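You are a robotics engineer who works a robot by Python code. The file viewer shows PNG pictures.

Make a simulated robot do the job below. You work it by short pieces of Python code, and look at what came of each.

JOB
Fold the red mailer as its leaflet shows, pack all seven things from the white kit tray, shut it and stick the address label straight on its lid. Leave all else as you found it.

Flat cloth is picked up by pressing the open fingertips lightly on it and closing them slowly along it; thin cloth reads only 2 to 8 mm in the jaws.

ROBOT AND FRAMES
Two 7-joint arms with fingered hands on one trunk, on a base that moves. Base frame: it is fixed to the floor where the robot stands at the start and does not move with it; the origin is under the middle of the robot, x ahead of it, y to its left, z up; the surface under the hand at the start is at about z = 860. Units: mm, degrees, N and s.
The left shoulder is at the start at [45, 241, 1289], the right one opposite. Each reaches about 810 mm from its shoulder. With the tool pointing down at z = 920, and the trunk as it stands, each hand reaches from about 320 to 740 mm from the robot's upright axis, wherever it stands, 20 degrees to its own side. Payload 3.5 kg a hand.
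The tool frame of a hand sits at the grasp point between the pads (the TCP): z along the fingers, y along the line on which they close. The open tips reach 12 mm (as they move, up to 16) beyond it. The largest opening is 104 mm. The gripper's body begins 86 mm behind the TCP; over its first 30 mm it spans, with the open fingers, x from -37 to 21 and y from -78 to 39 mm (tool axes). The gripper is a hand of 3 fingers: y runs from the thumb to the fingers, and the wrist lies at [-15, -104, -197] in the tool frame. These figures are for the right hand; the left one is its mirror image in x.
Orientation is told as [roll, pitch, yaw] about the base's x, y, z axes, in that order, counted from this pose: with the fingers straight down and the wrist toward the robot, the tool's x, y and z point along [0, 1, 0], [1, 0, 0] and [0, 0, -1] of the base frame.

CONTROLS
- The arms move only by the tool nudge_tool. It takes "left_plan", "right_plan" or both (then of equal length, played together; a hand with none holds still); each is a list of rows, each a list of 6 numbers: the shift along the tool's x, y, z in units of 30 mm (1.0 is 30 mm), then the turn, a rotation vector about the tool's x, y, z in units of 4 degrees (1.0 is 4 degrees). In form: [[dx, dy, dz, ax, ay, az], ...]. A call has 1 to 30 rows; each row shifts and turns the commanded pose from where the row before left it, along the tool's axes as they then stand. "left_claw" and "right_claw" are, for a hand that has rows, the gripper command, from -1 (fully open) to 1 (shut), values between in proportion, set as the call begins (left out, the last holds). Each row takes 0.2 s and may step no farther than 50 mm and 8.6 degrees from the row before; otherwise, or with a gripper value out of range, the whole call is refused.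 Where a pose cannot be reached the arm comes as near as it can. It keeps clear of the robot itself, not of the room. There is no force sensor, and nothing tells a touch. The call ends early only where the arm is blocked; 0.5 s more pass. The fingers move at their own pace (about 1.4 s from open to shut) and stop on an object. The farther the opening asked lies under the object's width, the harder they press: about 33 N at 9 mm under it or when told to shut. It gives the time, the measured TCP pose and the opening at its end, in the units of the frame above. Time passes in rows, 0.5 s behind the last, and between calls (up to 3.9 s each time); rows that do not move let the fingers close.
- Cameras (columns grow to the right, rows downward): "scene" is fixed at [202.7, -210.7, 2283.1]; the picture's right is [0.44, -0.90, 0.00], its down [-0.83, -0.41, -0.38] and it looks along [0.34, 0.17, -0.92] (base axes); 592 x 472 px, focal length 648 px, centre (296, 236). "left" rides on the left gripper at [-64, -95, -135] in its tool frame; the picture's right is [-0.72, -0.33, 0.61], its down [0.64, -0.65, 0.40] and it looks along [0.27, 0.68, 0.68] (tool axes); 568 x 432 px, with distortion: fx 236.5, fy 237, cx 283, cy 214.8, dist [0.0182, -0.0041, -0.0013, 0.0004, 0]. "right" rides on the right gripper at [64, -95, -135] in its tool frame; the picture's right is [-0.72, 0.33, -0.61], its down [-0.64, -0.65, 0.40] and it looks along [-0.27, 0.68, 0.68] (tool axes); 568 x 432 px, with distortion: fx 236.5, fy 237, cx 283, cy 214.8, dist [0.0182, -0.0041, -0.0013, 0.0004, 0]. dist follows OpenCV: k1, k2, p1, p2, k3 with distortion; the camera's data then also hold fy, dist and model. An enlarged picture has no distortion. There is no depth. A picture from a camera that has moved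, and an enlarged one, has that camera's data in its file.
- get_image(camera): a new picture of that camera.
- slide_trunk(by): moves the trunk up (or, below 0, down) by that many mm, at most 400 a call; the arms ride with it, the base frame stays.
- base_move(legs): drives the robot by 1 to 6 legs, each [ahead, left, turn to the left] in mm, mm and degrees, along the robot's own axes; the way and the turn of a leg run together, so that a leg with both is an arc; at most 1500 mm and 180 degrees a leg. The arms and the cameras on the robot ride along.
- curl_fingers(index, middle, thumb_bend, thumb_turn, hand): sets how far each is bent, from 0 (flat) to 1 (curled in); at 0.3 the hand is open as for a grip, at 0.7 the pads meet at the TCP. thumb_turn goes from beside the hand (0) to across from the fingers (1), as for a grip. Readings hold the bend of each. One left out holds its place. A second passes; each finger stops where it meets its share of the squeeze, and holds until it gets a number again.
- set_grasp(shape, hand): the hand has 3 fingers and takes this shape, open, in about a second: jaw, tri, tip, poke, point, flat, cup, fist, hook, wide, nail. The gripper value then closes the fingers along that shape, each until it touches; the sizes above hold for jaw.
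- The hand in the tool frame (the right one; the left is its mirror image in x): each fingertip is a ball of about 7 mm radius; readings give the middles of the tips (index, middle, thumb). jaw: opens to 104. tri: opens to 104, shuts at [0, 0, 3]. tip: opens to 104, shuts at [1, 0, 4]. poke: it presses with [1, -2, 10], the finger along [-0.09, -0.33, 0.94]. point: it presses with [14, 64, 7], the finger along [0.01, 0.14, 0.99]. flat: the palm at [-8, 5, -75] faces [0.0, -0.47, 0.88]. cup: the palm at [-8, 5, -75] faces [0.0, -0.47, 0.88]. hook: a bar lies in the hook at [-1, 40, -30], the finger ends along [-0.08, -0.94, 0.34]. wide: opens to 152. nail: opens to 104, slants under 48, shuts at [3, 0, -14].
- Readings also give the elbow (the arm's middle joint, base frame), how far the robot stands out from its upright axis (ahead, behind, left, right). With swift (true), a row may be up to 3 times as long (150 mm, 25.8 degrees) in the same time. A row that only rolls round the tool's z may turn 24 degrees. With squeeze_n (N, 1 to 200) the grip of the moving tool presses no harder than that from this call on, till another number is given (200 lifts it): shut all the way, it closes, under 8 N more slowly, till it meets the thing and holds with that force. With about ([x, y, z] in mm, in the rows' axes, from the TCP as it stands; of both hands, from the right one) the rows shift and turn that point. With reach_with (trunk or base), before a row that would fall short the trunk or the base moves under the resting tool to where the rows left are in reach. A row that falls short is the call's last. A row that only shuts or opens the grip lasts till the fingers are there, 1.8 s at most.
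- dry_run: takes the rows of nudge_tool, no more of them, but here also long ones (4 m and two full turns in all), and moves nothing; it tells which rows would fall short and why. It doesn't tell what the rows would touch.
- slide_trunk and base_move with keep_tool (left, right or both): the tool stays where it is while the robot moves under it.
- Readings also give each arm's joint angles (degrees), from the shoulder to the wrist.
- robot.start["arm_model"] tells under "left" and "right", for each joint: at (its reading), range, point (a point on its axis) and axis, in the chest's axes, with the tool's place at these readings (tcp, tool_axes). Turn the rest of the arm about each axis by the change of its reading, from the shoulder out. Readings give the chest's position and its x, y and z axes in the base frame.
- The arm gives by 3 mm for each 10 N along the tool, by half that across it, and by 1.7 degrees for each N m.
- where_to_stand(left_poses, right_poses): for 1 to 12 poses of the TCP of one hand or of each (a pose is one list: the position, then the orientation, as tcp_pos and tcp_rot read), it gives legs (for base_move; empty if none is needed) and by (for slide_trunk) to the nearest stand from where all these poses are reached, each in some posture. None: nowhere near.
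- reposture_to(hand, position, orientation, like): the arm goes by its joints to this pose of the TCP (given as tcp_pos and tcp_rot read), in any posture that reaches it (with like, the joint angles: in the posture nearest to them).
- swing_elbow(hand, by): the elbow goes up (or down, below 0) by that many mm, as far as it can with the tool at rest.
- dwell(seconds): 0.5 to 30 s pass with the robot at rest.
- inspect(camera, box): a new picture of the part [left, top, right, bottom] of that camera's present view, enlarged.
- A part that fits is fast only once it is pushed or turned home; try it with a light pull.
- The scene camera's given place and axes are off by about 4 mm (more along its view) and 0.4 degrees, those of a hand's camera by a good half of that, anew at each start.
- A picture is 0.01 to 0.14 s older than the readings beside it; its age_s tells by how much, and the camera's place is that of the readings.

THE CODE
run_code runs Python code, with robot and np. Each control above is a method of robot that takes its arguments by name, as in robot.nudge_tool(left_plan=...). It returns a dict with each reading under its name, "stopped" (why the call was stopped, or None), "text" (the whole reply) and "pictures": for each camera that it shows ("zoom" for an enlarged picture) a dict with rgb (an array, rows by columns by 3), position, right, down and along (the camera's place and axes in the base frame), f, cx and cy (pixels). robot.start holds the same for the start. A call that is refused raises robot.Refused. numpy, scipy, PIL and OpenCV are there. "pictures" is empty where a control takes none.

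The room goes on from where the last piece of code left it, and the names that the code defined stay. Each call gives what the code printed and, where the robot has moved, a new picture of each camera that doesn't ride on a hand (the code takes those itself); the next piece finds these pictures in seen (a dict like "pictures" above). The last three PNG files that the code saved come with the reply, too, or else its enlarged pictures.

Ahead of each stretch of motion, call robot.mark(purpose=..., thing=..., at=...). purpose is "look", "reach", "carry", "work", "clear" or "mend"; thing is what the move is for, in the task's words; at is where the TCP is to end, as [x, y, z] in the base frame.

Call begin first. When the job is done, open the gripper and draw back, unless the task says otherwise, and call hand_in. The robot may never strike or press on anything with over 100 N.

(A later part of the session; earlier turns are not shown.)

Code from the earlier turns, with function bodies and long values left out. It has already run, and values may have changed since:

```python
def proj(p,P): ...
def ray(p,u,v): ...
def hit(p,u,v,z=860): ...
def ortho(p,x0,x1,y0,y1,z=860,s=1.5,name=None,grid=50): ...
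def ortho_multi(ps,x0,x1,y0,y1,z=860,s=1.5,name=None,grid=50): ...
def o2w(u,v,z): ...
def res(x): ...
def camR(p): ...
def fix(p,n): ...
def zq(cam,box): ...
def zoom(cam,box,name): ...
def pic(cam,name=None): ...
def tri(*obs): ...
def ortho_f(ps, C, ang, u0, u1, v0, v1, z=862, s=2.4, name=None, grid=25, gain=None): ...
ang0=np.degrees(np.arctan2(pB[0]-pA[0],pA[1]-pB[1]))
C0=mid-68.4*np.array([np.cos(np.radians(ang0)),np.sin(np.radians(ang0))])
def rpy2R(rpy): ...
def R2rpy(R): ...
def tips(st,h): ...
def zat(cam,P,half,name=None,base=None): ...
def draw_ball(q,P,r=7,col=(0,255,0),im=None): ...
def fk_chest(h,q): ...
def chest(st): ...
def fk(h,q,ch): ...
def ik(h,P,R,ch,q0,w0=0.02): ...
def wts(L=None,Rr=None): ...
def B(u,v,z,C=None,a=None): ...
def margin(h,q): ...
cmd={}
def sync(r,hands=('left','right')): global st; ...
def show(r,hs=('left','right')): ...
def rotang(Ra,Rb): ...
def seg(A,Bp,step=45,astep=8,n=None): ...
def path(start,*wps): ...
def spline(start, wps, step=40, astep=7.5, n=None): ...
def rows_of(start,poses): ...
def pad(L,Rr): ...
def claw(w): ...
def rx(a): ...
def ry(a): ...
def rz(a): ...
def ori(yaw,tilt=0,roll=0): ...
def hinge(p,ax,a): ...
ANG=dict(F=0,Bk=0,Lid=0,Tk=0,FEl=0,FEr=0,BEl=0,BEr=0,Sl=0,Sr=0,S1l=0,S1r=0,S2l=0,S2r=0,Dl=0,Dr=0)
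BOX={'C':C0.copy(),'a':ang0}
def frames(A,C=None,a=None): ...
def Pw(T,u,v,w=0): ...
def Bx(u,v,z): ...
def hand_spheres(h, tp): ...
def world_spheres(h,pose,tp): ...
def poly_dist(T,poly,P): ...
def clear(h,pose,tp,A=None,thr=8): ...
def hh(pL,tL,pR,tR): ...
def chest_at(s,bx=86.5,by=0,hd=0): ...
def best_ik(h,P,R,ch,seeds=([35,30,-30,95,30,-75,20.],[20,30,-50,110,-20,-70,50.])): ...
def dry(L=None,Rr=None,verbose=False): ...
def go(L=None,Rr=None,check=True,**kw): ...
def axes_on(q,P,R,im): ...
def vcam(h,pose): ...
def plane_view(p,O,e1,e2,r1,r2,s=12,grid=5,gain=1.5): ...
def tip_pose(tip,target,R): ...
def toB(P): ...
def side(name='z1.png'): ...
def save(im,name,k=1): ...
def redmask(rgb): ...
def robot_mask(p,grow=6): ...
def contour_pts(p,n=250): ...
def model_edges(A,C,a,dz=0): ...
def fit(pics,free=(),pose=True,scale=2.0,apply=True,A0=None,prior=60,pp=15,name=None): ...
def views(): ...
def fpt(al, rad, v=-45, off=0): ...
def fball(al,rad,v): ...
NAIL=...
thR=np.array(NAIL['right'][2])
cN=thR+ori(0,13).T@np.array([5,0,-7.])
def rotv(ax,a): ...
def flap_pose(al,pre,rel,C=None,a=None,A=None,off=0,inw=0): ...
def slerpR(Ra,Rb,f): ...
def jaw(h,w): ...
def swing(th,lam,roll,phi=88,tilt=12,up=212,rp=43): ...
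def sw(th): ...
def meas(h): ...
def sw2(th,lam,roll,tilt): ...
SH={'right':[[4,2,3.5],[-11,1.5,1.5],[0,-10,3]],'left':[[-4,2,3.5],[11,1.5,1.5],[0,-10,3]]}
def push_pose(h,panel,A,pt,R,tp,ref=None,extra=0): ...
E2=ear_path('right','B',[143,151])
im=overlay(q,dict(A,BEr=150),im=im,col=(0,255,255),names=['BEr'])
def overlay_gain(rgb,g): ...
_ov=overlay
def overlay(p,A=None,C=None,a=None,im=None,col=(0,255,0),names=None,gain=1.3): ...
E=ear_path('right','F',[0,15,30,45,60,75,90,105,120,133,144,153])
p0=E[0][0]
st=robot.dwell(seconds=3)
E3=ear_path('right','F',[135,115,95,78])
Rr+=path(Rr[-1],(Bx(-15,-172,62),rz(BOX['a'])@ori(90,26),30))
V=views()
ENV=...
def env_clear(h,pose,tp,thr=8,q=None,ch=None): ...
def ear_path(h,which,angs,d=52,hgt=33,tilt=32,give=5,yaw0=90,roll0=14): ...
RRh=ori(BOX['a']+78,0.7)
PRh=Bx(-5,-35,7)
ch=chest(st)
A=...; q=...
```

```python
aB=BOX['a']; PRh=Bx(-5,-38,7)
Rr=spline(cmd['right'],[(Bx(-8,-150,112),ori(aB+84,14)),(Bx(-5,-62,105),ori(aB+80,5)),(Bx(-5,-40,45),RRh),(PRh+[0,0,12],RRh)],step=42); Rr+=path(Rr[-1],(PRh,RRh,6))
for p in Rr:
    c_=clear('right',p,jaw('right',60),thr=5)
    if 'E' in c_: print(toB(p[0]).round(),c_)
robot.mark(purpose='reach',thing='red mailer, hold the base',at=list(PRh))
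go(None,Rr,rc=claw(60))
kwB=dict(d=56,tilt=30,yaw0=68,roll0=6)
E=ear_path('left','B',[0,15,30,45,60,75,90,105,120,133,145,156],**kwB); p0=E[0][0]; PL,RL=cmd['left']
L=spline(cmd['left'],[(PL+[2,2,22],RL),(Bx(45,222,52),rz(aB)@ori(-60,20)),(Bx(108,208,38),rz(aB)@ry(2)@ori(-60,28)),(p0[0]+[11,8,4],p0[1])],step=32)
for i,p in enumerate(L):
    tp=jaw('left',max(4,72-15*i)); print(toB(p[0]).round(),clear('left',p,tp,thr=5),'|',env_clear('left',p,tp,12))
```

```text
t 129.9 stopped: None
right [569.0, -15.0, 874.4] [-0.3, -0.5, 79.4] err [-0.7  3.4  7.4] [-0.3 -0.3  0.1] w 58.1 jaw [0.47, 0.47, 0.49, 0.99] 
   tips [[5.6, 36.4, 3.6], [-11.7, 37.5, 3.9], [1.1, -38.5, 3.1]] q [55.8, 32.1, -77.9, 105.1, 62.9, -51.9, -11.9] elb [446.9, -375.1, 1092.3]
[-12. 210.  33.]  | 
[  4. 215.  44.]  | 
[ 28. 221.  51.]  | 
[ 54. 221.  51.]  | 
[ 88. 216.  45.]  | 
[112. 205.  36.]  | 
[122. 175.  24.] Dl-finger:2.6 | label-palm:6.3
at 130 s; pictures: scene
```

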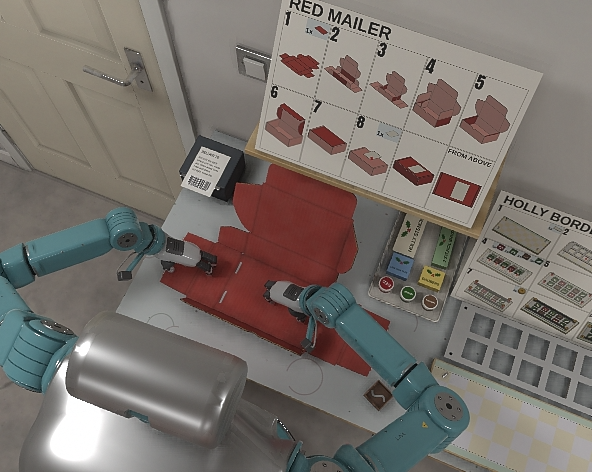

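```python
L=[(PL+[0,0,12],RL)]+spline((PL+[0,0,12],RL),[(PL+[3,2,26],RL),(Bx(45,222,52),rz(aB)@ori(-60,20)),(Bx(106,208,36),rz(aB)@ry(2)@ori(-60,28)),(p0[0]+[6,8,2],rz(aB)@ry(5)@ori(-64,30))],step=26)
print(len(L),[env_clear('left',p,SH['left'],12) for p in L[-3:]])
L+=[e[0] for e in E]
robot.mark(purpose='work',thing='red mailer, left back ear',at=list(L[-1][0]))
go(L,None,lc=claw(4)); A=E[-1][1]
q=zat('right',Bx(70,90,45),90); save(overlay(q,A,names=['BEl','Bk'],gain=1.6),'z1.png',1.5)
st=robot.dwell(seconds=3)
E3=ear_path('left','B',[138,118,98,78],**kwB); L=[e[0] for e in E3]; L+=path(L[-1],(Bx(15,185,72),rz(aB)@ori(-90,32),30))
robot.mark(purpose='clear',thing='red mailer, left back ear',at=list(L[-1][0]))
go(L); ANG['BEl']=90
V=views(); fit(V,['Bk','Lid','BEl','F']); save(overlay(V[0]),'z2.png',1.6); save(overlay(V[1]),'z3.png',1.6)
```

```text
9 ['', '', 'label-palm:10.6']
t 135.4 stopped: None
left [636.0, 91.7, 910.4] [-0.2, -29.7, -88.3] err [ 0.6 -0.1 -0.3] [0.3 0.2 0.3] w 4.5 jaw [0.69, 0.67, 0.68, 1.0] 
   tips [[-6.5, 8.5, 3.8], [11.8, 10.0, 3.9], [0.1, -9.7, 3.3]] q [36.1, 31.7, -37.4, 81.7, 105.7, -66.1, -76.7] elb [388.9, 384.4, 1041.8]
t 140.3 stopped: None
left [586.1, 205.6, 933.3] [-0.1, -31.8, -88.6] err [1.6 0.6 1.3] [0.2 0.1 0. ] w 5.3 jaw [0.69, 0.69, 0.68, 1.0] 
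   tips [[-6.5, 8.5, 3.8], [11.3, 8.9, 1.9], [0.1, -9.7, 3.3]] q [24.1, 48.3, -26.5, 89.7, 119.3, -72.5, -84.5] elb [325.0, 457.5, 1065.9]
fit C [573.8  19.1] a 1.61 {'Bk': np.float64(53.1), 'Lid': np.float64(10.0), 'BEl': np.float64(92.6), 'F': np.float64(69.1)} med 1.01 in 0.67
at 140 s; pictures: scene, z1.png, z2.png, z3.png
```

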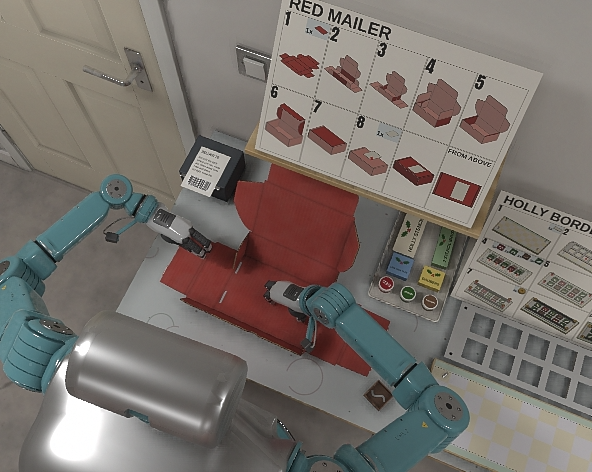

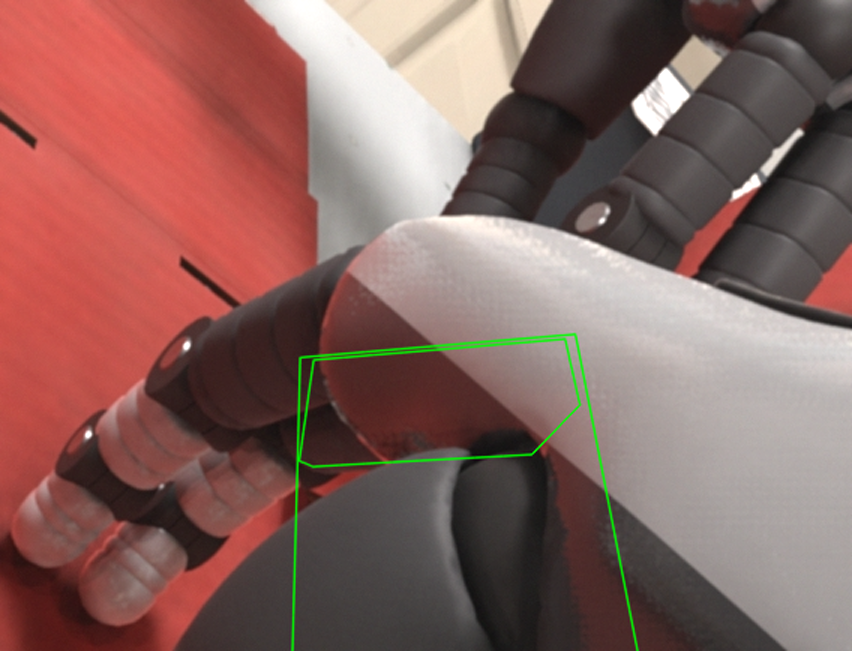

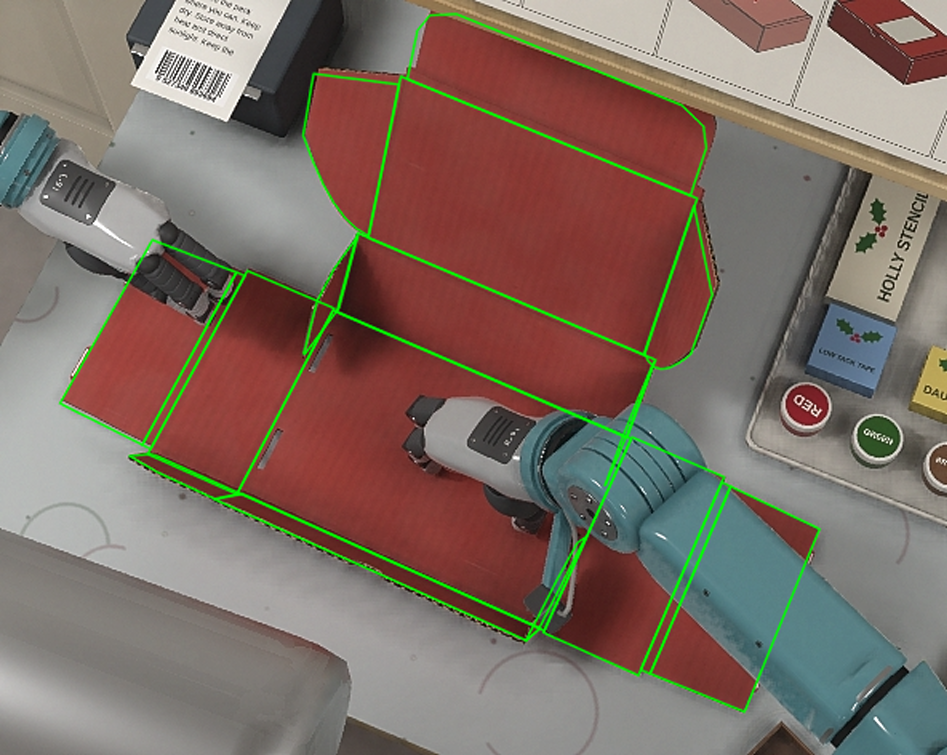

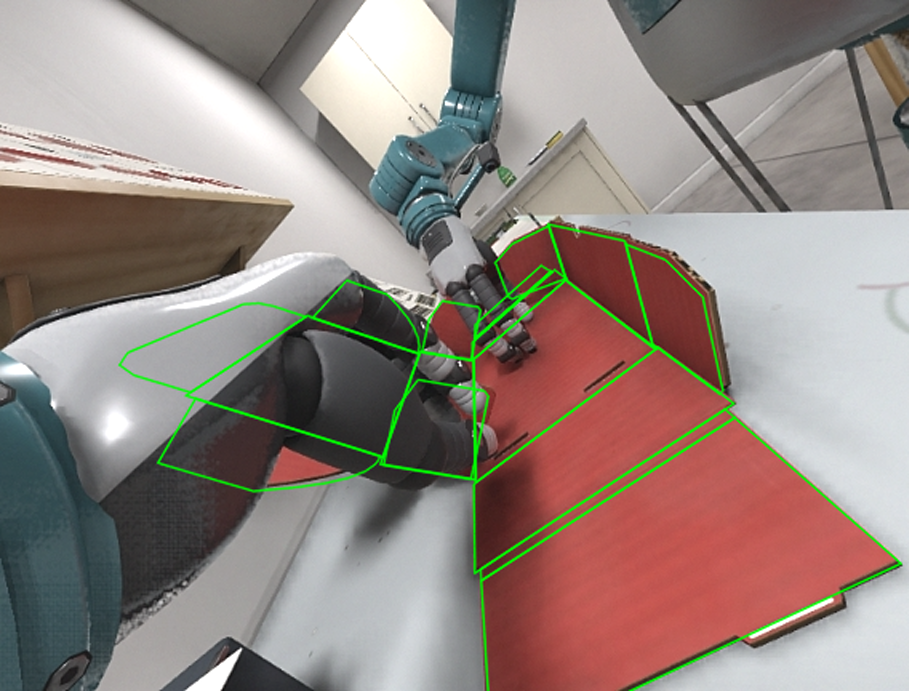

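```python
ANG.update(Bk=56,Lid=2,F=67); aB=BOX['a']
E=ear_path('left','F',[0,15,30,45,60,75,90,105,120,133,145,156]); p0=E[0][0]
L=spline(cmd['left'],[(Bx(-60,202,76),rz(aB)@ry(-6)@ori(-90,32)),(Bx(-126,188,52),p0[1]),(p0[0]+[-10,3,5],p0[1])],step=40)
for p in L: 
    c_=clear('left',p,SH['left'],thr=4)
    if c_: print(toB(p[0]).round(),c_)
L+=[e[0] for e in E]
robot.mark(purpose='work',thing='red mailer, left front ear',at=list(L[-1][0]))
go(L); A=E[-1][1]
q=zat('right',Bx(-70,90,45),90); save(overlay(q,A,names=['FEl','F'],gain=1.6),'z1.png',1.5)
st=robot.dwell(seconds=3)
E3=ear_path('left','F',[138,118,98,80]); L=[e[0] for e in E3]; L+=path(L[-1],(Bx(-18,168,78),rz(aB)@ori(-88,24),30))
robot.mark(purpose='clear',thing='red mailer, left front ear',at=list(L[-1][0]))
go(L); ANG['FEl']=90
V=views(); fit(V,['Bk','Lid','BEl','F','FEl']); save(overlay(V[0]),'z2.png',1.6); save(overlay(V[2]),'z3.png',1.6)
```

```text
t 144.0 stopped: None
left [511.1, 88.4, 909.0] [0.3, -32.0, -88.6] err [ 1.1  0.3 -0.2] [ 0.  -0.3 -0.1] w 3.5 jaw [0.68, 0.69, 0.68, 1.0] 
   tips [[-7.1, 10.3, 3.8], [10.5, 9.2, 4.7], [0.1, -9.7, 3.3]] q [14.8, 44.7, -35.2, 110.9, 104.5, -52.6, -72.6] elb [289.8, 439.9, 1040.7]
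t 149.6 stopped: None
left [552.1, 187.6, 938.6] [0.0, -24.0, -86.1] err [1.  1.  0.6] [-0.  -0.   0.3] w 3.5 jaw [0.68, 0.69, 0.68, 1.0] 
   tips [[-5.8, 8.9, 3.4], [10.5, 9.2, 4.7], [0.1, -9.7, 3.3]] q [19.5, 54.7, -27.7, 106.9, 110.5, -62.0, -70.9] elb [302.8, 477.9, 1088.1]
fit C [574.5  22.1] a 1.41 {'Bk': np.float64(50.6), 'Lid': np.float64(13.6), 'BEl': np.float64(90.3), 'F': np.float64(68.8), 'FEl': np.float64(92.6)} med 0.59 in 0.77
at 150 s; pictures: scene, z1.png, z2.png, z3.png
```

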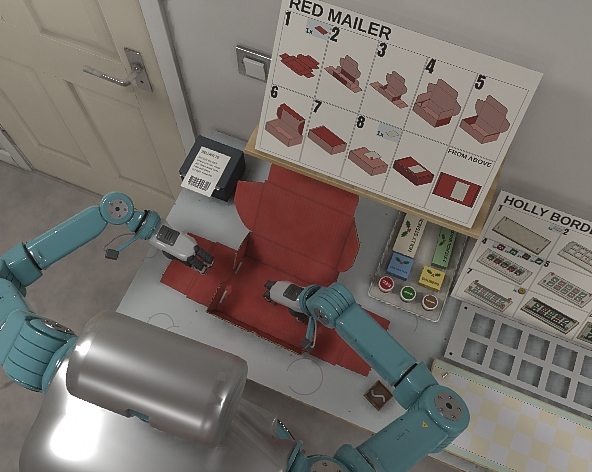

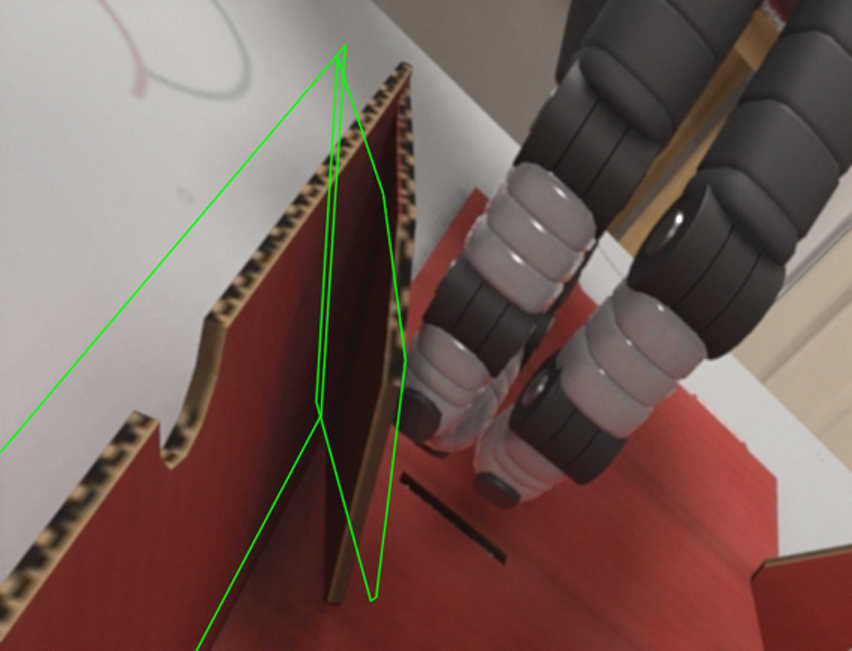

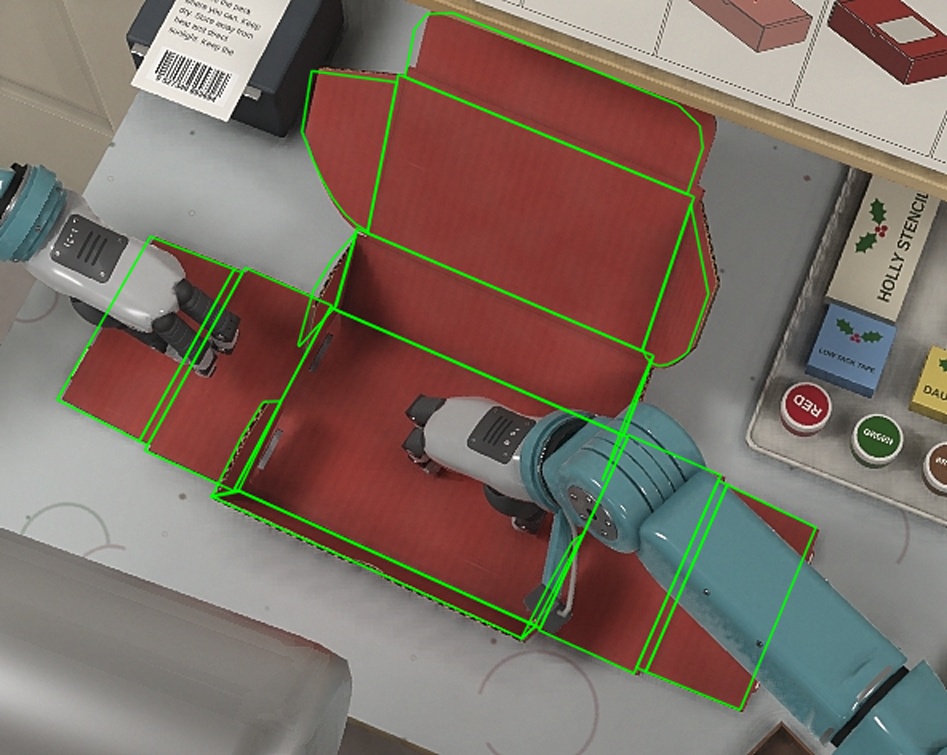

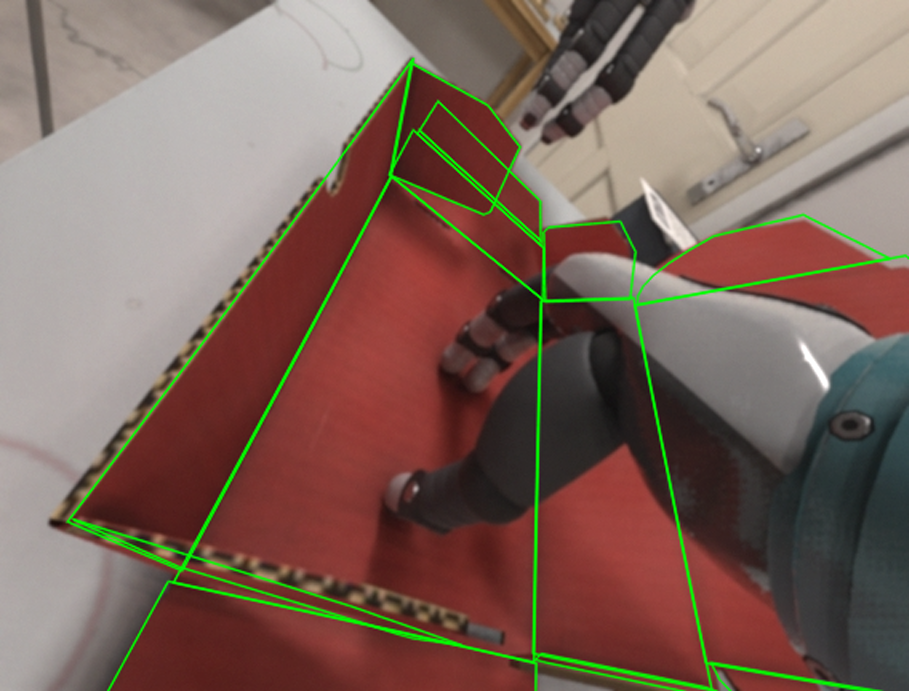

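```python
ANG.update(Bk=56,Lid=2,F=67); BOX['C']=np.array([573.8,19.5]); BOX['a']=1.45
def sviews(): return [zq('scene',[150,175,300,340]),zq('scene',[270,205,410,385])]
fit(sviews(),['Bk','F','FEl','BEl'],prior=20); aB=BOX['a']
PR,RR=cmd['right']; PL,RL=cmd['left']
RLh=ori(aB-86,0.7); PLh=Bx(12,42,6.5)
Rn=ori(aB+90,13); pre_n=tip_pose(thR,Bx(40,-270,48),Rn)
Rr=spline(cmd['right'],[(PR+[0,0,30],RR),(Bx(2,-70,108),ori(aB+82,5)),(Bx(22,-175,110),ori(aB+88,10)),(pre_n[0]+[0,0,8],Rn)],step=42)
L=[cmd['left']]*3+spline(cmd['left'],[(Bx(0,140,105),ori(aB-87,14)),(Bx(12,62,98),ori(aB-86,4)),(Bx(12,44,45),RLh),(PLh+[0,0,12],RLh)],step=42); L+=path(L[-1],(PLh,RLh,6))
L,Rr,n=pad(L,Rr)
for a_,b_ in zip(L,Rr): print(hh(a_,jaw('left',60),b_,jaw('right',60))[0],clear('left',a_,jaw('left',60),thr=4),'|',clear('right',b_,jaw('right',60),thr=4))
robot.mark(purpose='reach',thing='red mailer, right side wall',at=list(Rr[-1][0]))
go(L,Rr,lc=claw(60),rc=claw(90))
r=robot.set_grasp(shape='nail',hand='right'); st=r
```

```text
fit C [575.1  19.4] a 1.26 {'Bk': np.float64(56.7), 'F': np.float64(69.4), 'FEl': np.float64(97.5), 'BEl': np.float64(94.3)} med 0.3 in 0.95
92  | 
103  | 
126  | 
141  | 
154  | 
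145  | 
146  | 
158  | 
156  | 
157 base-tipI:0.4 base-tipM:0.4 base-tipT:0.4 table-tipI:2.0 table-tipM:2.0 table-tipT:2.0 | 
158 base-tipI:-5.6 base-tipM:-5.6 base-tipT:-5.6 table-tipI:-4.0 table-tipM:-4.0 table-tipT:-4.0 | 
t 153.2 stopped: None
left [588.3, 60.8, 873.4] [0.3, -0.3, -84.7] err [ 2.1 -0.9  6.9] [ 0.4 -0.3  0. ] w 60.9 jaw [0.47, 0.47, 0.47, 0.99] 
   tips [[-6.0, 37.2, 4.3], [10.6, 37.2, 4.3], [-1.6, -38.6, 3.8]] q [41.7, 30.7, -55.0, 100.7, 67.6, -66.2, -35.3] elb [405.4, 376.8, 1053.1]
right [619.0, -217.5, 909.1] [0.1, -13.1, 91.4] err [-1.9 -0.5  0.9] [0.1 0.1 0.2] w 90.8 jaw [0.35, 0.36, 0.35, 0.98] 
   tips [[6.0, 52.2, 3.7], [-10.6, 51.5, 4.2], [0.1, -52.4, 2.9]] q [50.2, 53.8, -59.3, 86.8, 115.1, -64.3, -79.0] elb [382.6, -469.4, 1129.3]
at 154 s; pictures: scene, 384_zoom.png, 385_zoom.png
```

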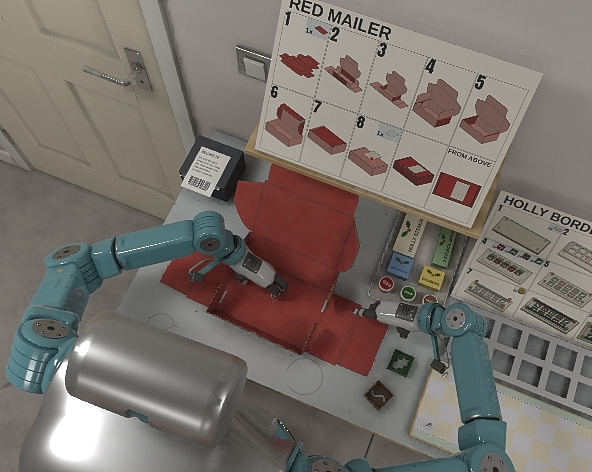

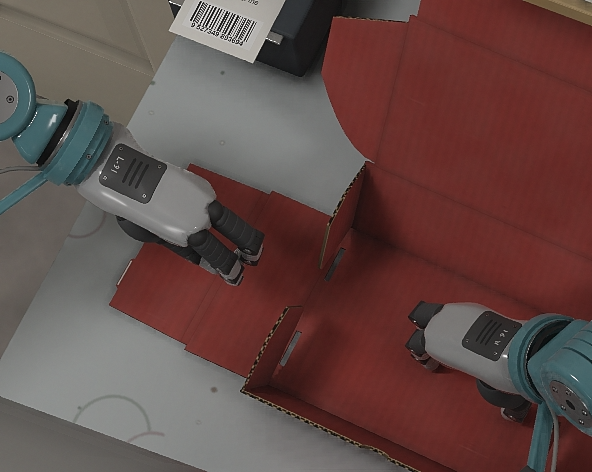

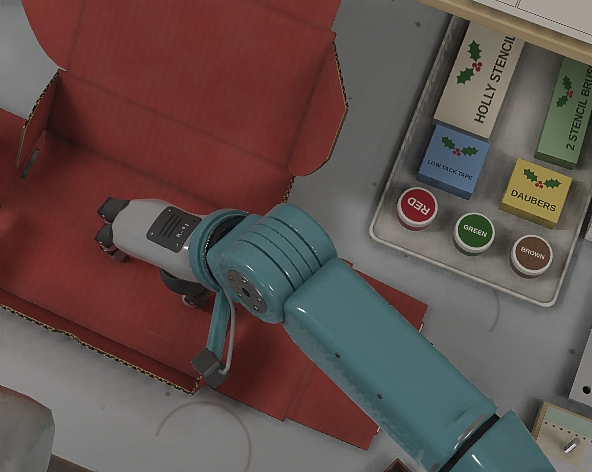

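```python
def side_pt(k,u,be,ph,d,off=0,split=0.5):
    # point on the inner wall at d from its crease; off = outside of it
    s=1 if k=='l' else -1; A=dict(ANG); A['S'+k]=be; A['S1'+k]=ph*split; A['S2'+k]=ph*(1-split)
    return Pw(frames(A)['S2'+k],u,s*(192.3+d),0.3-off),A
def sori(k,t,dyaw=0): return ori(BOX['a']+(-90 if k=='l' else 90)+dyaw,t)
U=40
p1=tip_pose(thR,Bx(U,-272,22),sori('r',13)); p2=tip_pose(thR,Bx(U,-272,11),sori('r',13)); p3=tip_pose(thR,Bx(U,-271,7),sori('r',13))
print(env_clear('right',p3,NAIL['right'],12))
robot.mark(purpose='reach',thing='red mailer, right side flap',at=list(p3[0]))
go(None,[cmd['right']]*3+path(cmd['right'],(*p1,12),(*p2,6),(*p3,4)),rc=claw(44)); print(toB(tips(st,'right'))[2])
q=zat('right',Bx(U,-262,2),85); save(overlay(q,names=['S2r']),'z1.png',1.5)
q=zat('left',Bx(U,-262,2),40,'z2.png')
```

```text
t 159.4 stopped: None
right [620.7, -217.7, 860.9] [0.1, -13.1, 91.4] err [-0.2  0.3  1.7] [0.1 0.1 0.2] w 42.6 nail [0.62, 0.93, 0.4, 1.0] 
   tips [[0.9, 29.3, -14.0], [-9.1, -3.7, -46.4], [0.9, -29.9, -14.4]] q [47.8, 50.0, -61.5, 79.2, 115.7, -62.3, -86.1] elb [388.5, -455.5, 1112.1]
[  39.57 -270.47    8.15]
at 159 s; pictures: scene, z1.png, z2.png
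```

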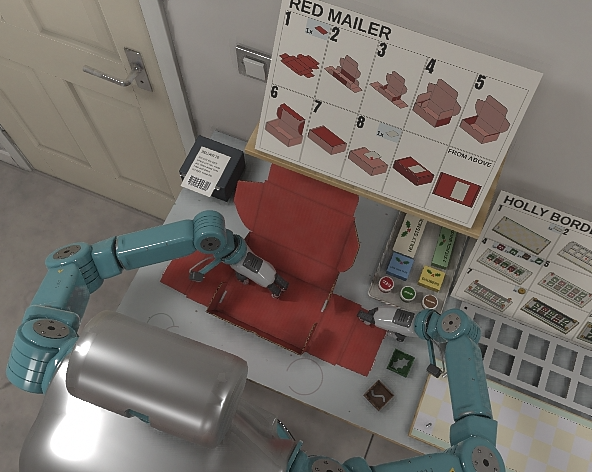

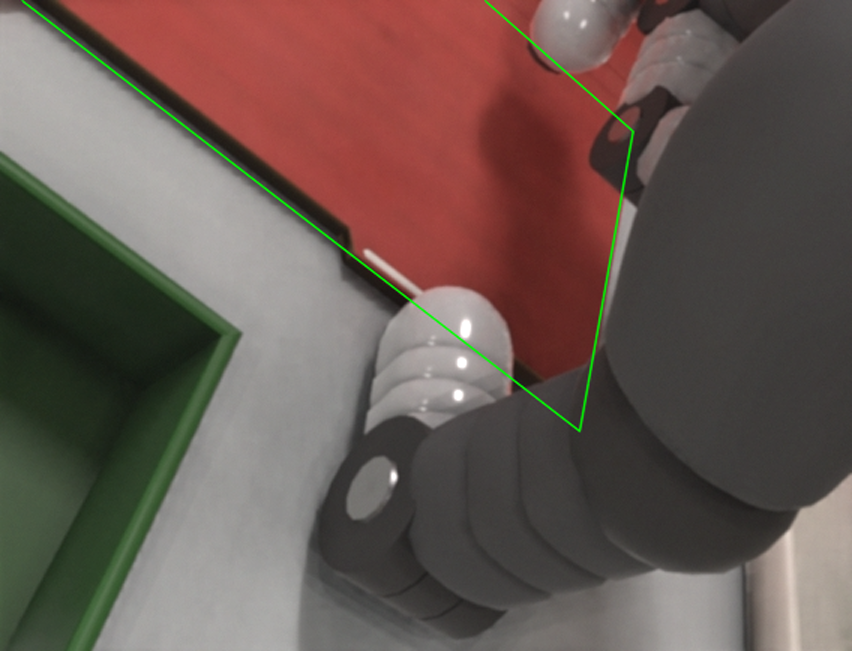

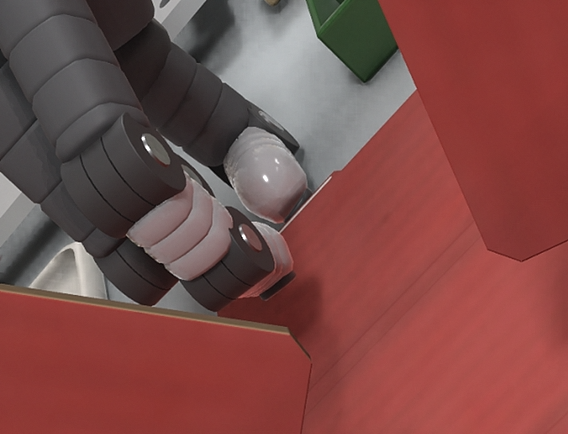

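```python
def nailp(k,u,ph,d,t,off=0):
    c=cN*np.array([1 if k=='r' else -1,1,1]); return tip_pose(c,side_pt(k,u,0,ph,d,off,split=0)[0],sori(k,t))
Rr=[nailp('r',U,0,69,13,1.3),nailp('r',U,0,65,13,1.3),nailp('r',U,0,62,13,1.3),nailp('r',U,0,62,13,1.3)]
Rr+=[nailp('r',U,ph,62,np.interp(ph,[2,12,22],[13,23,30])) for ph in (1.5,4,7,10,14,18,23,29,35)]
robot.mark(purpose='work',thing='red mailer, right side flap',at=list(Rr[-1][0]))
go(None,Rr); print(toB(tips(st,'right'))[2],st['left_tcp_pos'])
A=dict(ANG,S2r=35)
q=zat('right',Bx(U,-240,35),130); save(overlay(q,A,names=['S2r','Sr']),'z1.png',1.5)
q=zat('left',Bx(U,-240,30),60); save(overlay(q,A,names=['S2r','Sr']),'z2.png',1.5)
```

```text
t 162.4 stopped: None
right [620.6, -201.3, 906.0] [-0.2, -29.6, 91.2] err [ 0.1 -5.4  2.1] [-0.4 -0.2 -0.2] w 43.3 nail [0.62, 0.93, 0.4, 1.0] 
   tips [[0.9, 29.3, -14.0], [-9.1, -3.7, -46.4], [0.9, -29.9, -14.4]] q [42.6, 49.3, -52.1, 76.4, 130.1, -68.3, -94.9] elb [380.3, -453.4, 1099.5]
[  39.64 -254.79   43.75] [587.9, 60.0, 874.0]
at 162 s; pictures: scene, z1.png, z2.png
```

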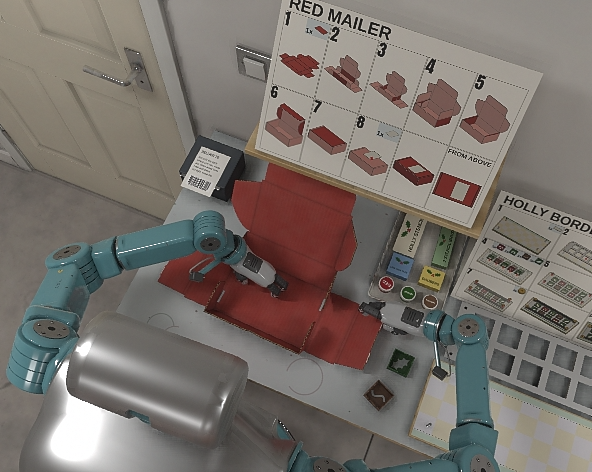

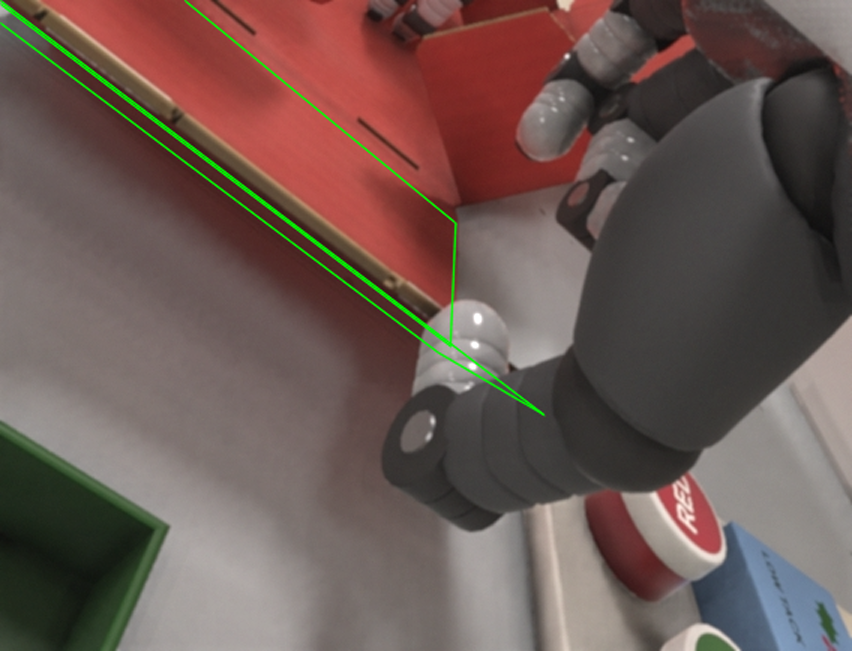

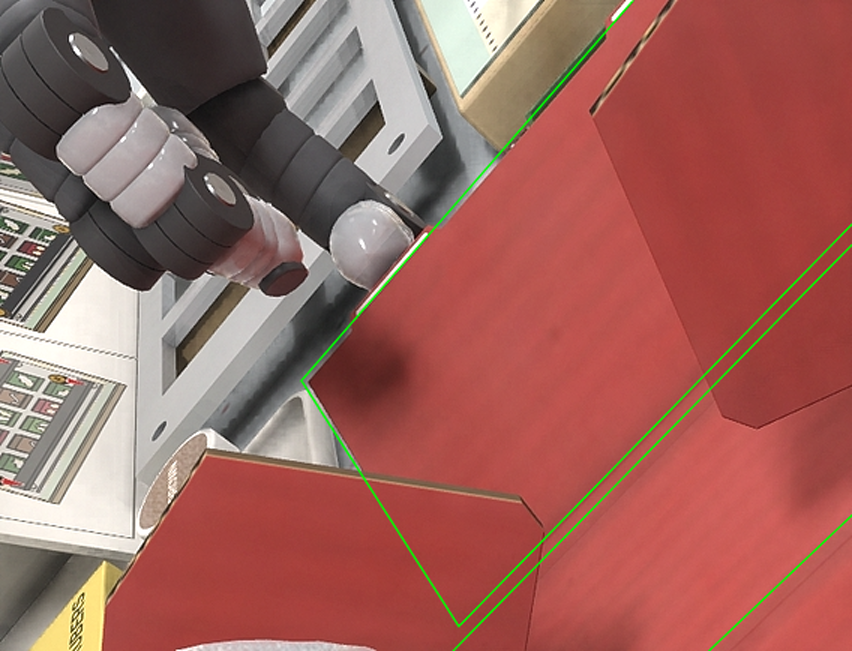

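```python
fit(sviews(),[],A0=dict(ANG,S2r=35))
Rr=[nailp('r',U,ph,d,30) for ph,d in ((42,63.5),(50,64),(58,64),(66,64),(74,64),(82,64),(90,63),(98,61),(105,58),(111,55))]
robot.mark(purpose='work',thing='red mailer, right side flap',at=list(Rr[-1][0]))
go(None,Rr); print(toB(tips(st,'right'))[2],st['left_tcp_pos'])
V=[pic('left'),pic('right')]+sviews()
A,_,_=fit(V,['Sr','S1r','S2r'],A0=dict(ANG,Sr=8,S1r=45,S2r=58),pose=False,apply=False)
save(overlay(V[1],A,names=['S2r','S1r','Sr']),'z1.png',1.5)
q=zat('left',Bx(U,-180,40),90); save(overlay(q,A,names=['S2r','S1r','Sr']),'z2.png',1.5)
```

```text
fit C [574.7  24.4] a 1.55 {} med 0.4 in 0.91
t 164.9 stopped: None
right [618.2, -121.9, 920.8] [-0.1, -30.1, 91.6] err [-1.  -1.8  1.4] [ 0.1 -0.1 -0. ] w 44.2 nail [0.62, 0.93, 0.4, 1.0] 
   tips [[0.9, 29.3, -14.0], [-9.1, -3.7, -46.4], [1.0, -31.2, -14.7]] q [45.1, 44.6, -56.1, 84.8, 125.1, -58.9, -85.1] elb [395.3, -433.6, 1095.1]
[  38.57 -181.82   57.87] [587.9, 60.3, 874.0]
fit C [574.7  24.4] a 1.55 {'Sr': np.float64(4.0), 'S1r': np.float64(-4.3), 'S2r': np.float64(113.8)} med 0.91 in 0.71
at 165 s; pictures: scene, z1.png, z2.png
```

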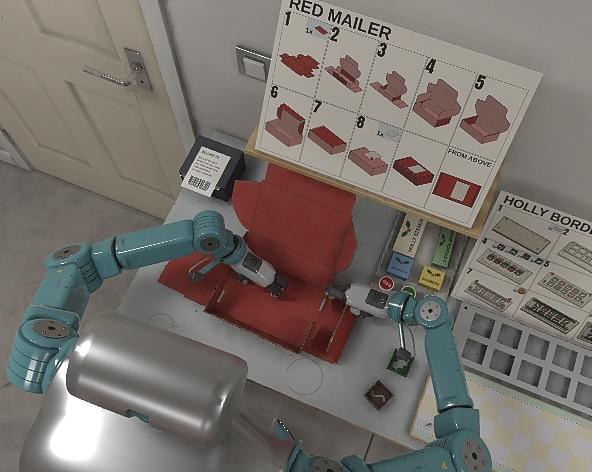

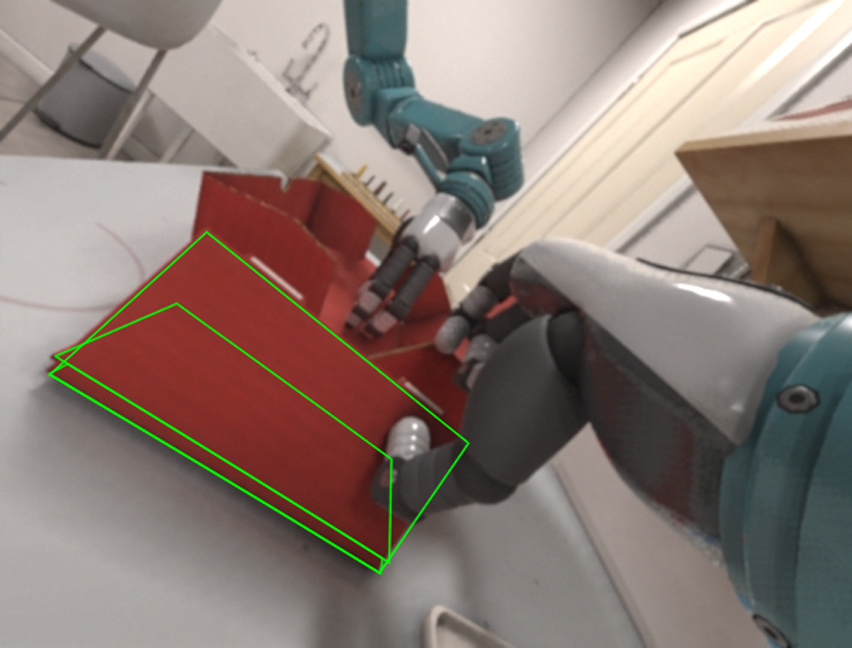

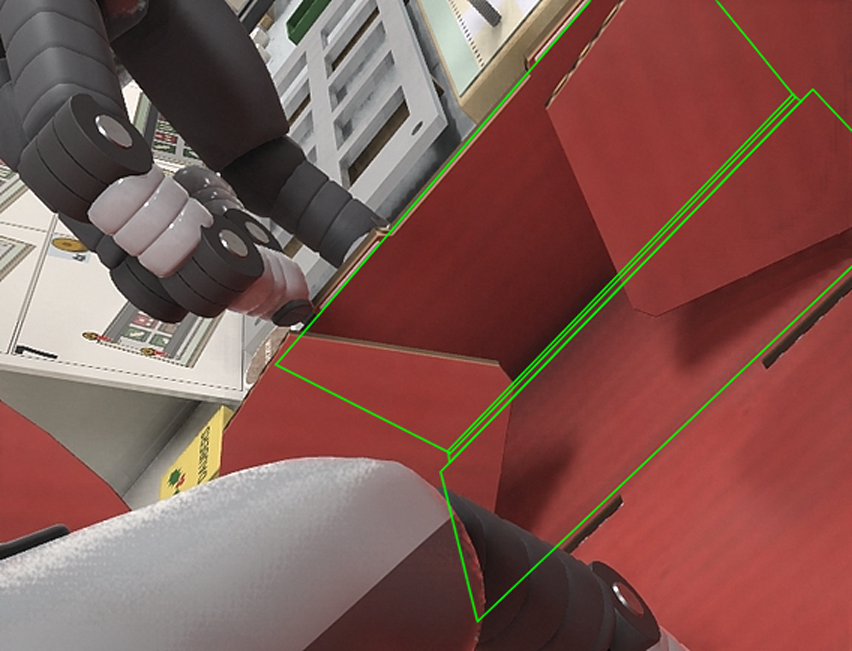

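```python
def thumb_on(k,u,be,ph,d,t,off=9.3):
    th=thR*np.array([1 if k=='r' else -1,1,1]); P,A=side_pt(k,u,be,ph,d,off); return tip_pose(th,P,sori(k,t)),A
ST=[(12,104,30),(22,99,31),(32,94,32),(42,88,34),(52,82,36),(62,75,38),(72,68,41),(81,62,43),(89,57,45),(96,53,47)]
S=[thumb_on('r',U,b,p,51,t) for b,p,t in ST]
for p,A in S[::3]+S[-1:]: print(toB(p[0]).round(),hh(cmd['left'],st['left_fingertips'],p,NAIL['right']),clear('right',p,NAIL['right'],A,thr=6),env_clear('right',p,NAIL['right']))
Rr=[s[0] for s in S]
robot.mark(purpose='work',thing='red mailer, right side wall',at=list(Rr[-1][0]))
go(None,Rr); print(toB(tips(st,'right'))[2],st['left_tcp_pos'])
V=[pic('left'),pic('right')]+sviews()
A,_,_=fit(V,['Sr','S1r','S2r'],A0=S[-1][1],pose=False,apply=False)
save(overlay(V[1],A,names=['S2r','S1r','Sr','FEr','F']),'z1.png',1.5)
q=zat('left',Bx(0,-100,60),130); save(overlay(q,A,names=['S2r','S1r','Sr']),'z2.png',1.5)
```

```text
[  41. -139.   73.] (96, 'finger', 'finger') S2r-tipT:1.2 
[  41. -109.  103.] (88, 'palm', 'finger') S2r-tipT:1.2 
[ 41. -70. 122.] (70, 'palm', 'tipI') S2r-tipT:1.2 
[ 41. -35. 121.] (48, 'palm', 'tipI') S2r-thumb:5.0 S2r-tipT:1.2 
[ 41. -35. 121.] (48, 'palm', 'tipI') S2r-thumb:5.0 S2r-tipT:1.2 
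t 167.8 stopped: None
right [615.8, -8.4, 982.0] [-0.2, -46.8, 91.8] err [-0.4  0.7  0.6] [-0.2 -0.1  0.1] w 43.5 nail [0.62, 0.93, 0.4, 1.0] 
   tips [[0.9, 29.3, -14.0], [-9.1, -3.7, -46.4], [1.8, -30.3, -15.1]] q [42.9, 33.1, -52.8, 87.2, 130.9, -51.9, -85.6] elb [411.0, -385.5, 1060.3]
[ 38.53 -65.68 110.24] [587.9, 60.2, 874.0]
fit C [574.7  24.4] a 1.55 {'Sr': np.float64(91.8), 'S1r': np.float64(11.1), 'S2r': np.float64(54.4)} med 1.01 in 0.66
at 168 s; pictures: scene, z1.png, z2.png
```

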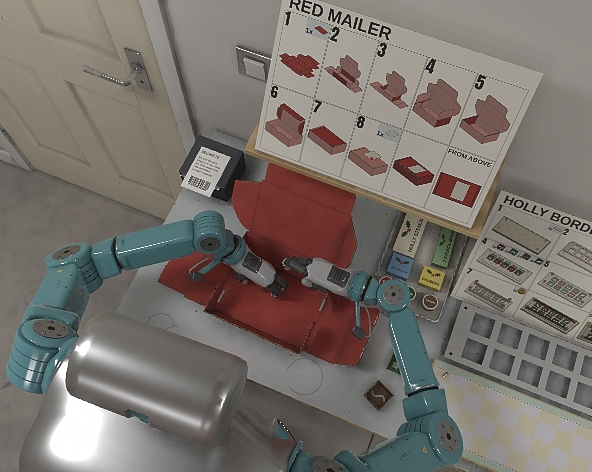

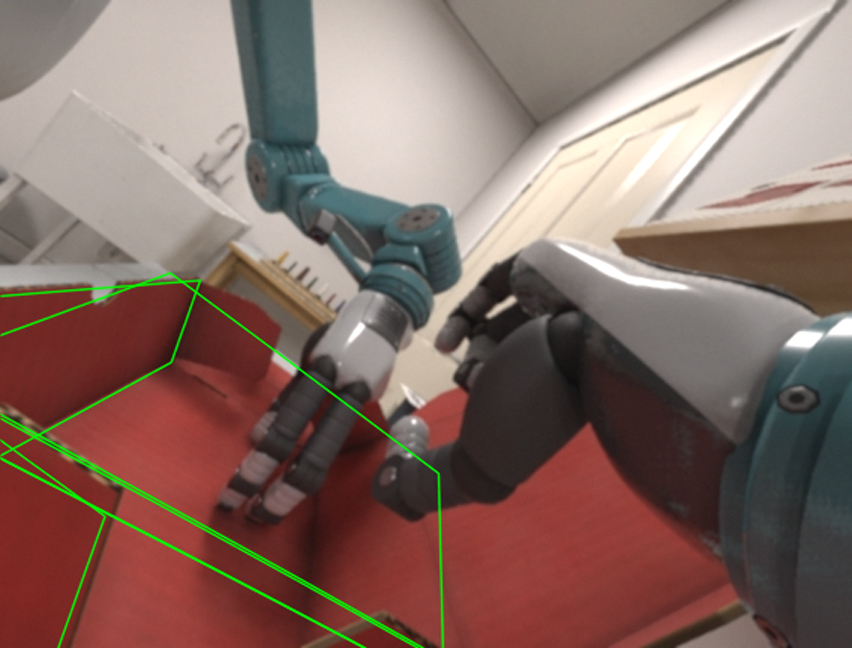

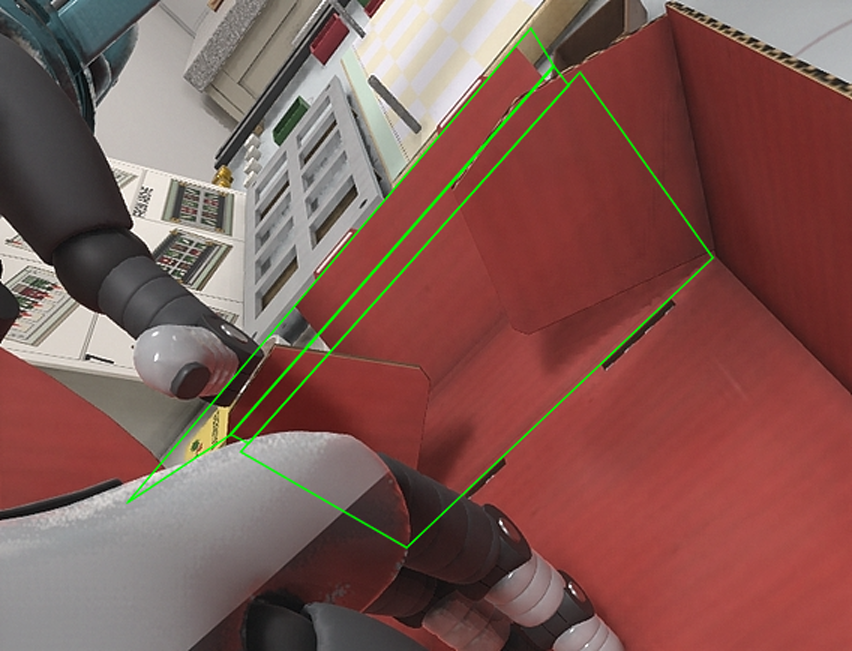

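```python
V=[pic('left')]+sviews(); ANG.update(FEr=86,BEr=86)
for a0 in ((5,10,25),(20,5,10),(2,15,40)):
    A,_,_=fit(V,['Sr','S1r','S2r'],A0=dict(ANG,Sr=a0[0],S1r=a0[1],S2r=a0[2]),pose=False,apply=False)
save(overlay(V[2],A),'z1.png',1.8)
q=zat('left',Bx(0,-200,30),110); save(overlay(q,A,names=['S2r','S1r','Sr']),'z2.png',1.5); save(overlay_gain(V[2]['rgb'],1.7),'z3.png',1.8)
```

```text
fit C [574.7  24.4] a 1.55 {'Sr': np.float64(0.2), 'S1r': np.float64(13.8), 'S2r': np.float64(37.4)} med 0.74 in 0.69
fit C [574.7  24.4] a 1.55 {'Sr': np.float64(0.4), 'S1r': np.float64(11.5), 'S2r': np.float64(39.6)} med 0.74 in 0.69
fit C [574.7  24.4] a 1.55 {'Sr': np.float64(0.3), 'S1r': np.float64(13.1), 'S2r': np.float64(38.1)} med 0.74 in 0.69
at 168 s; pictures: z1.png, z2.png, z3.png
```

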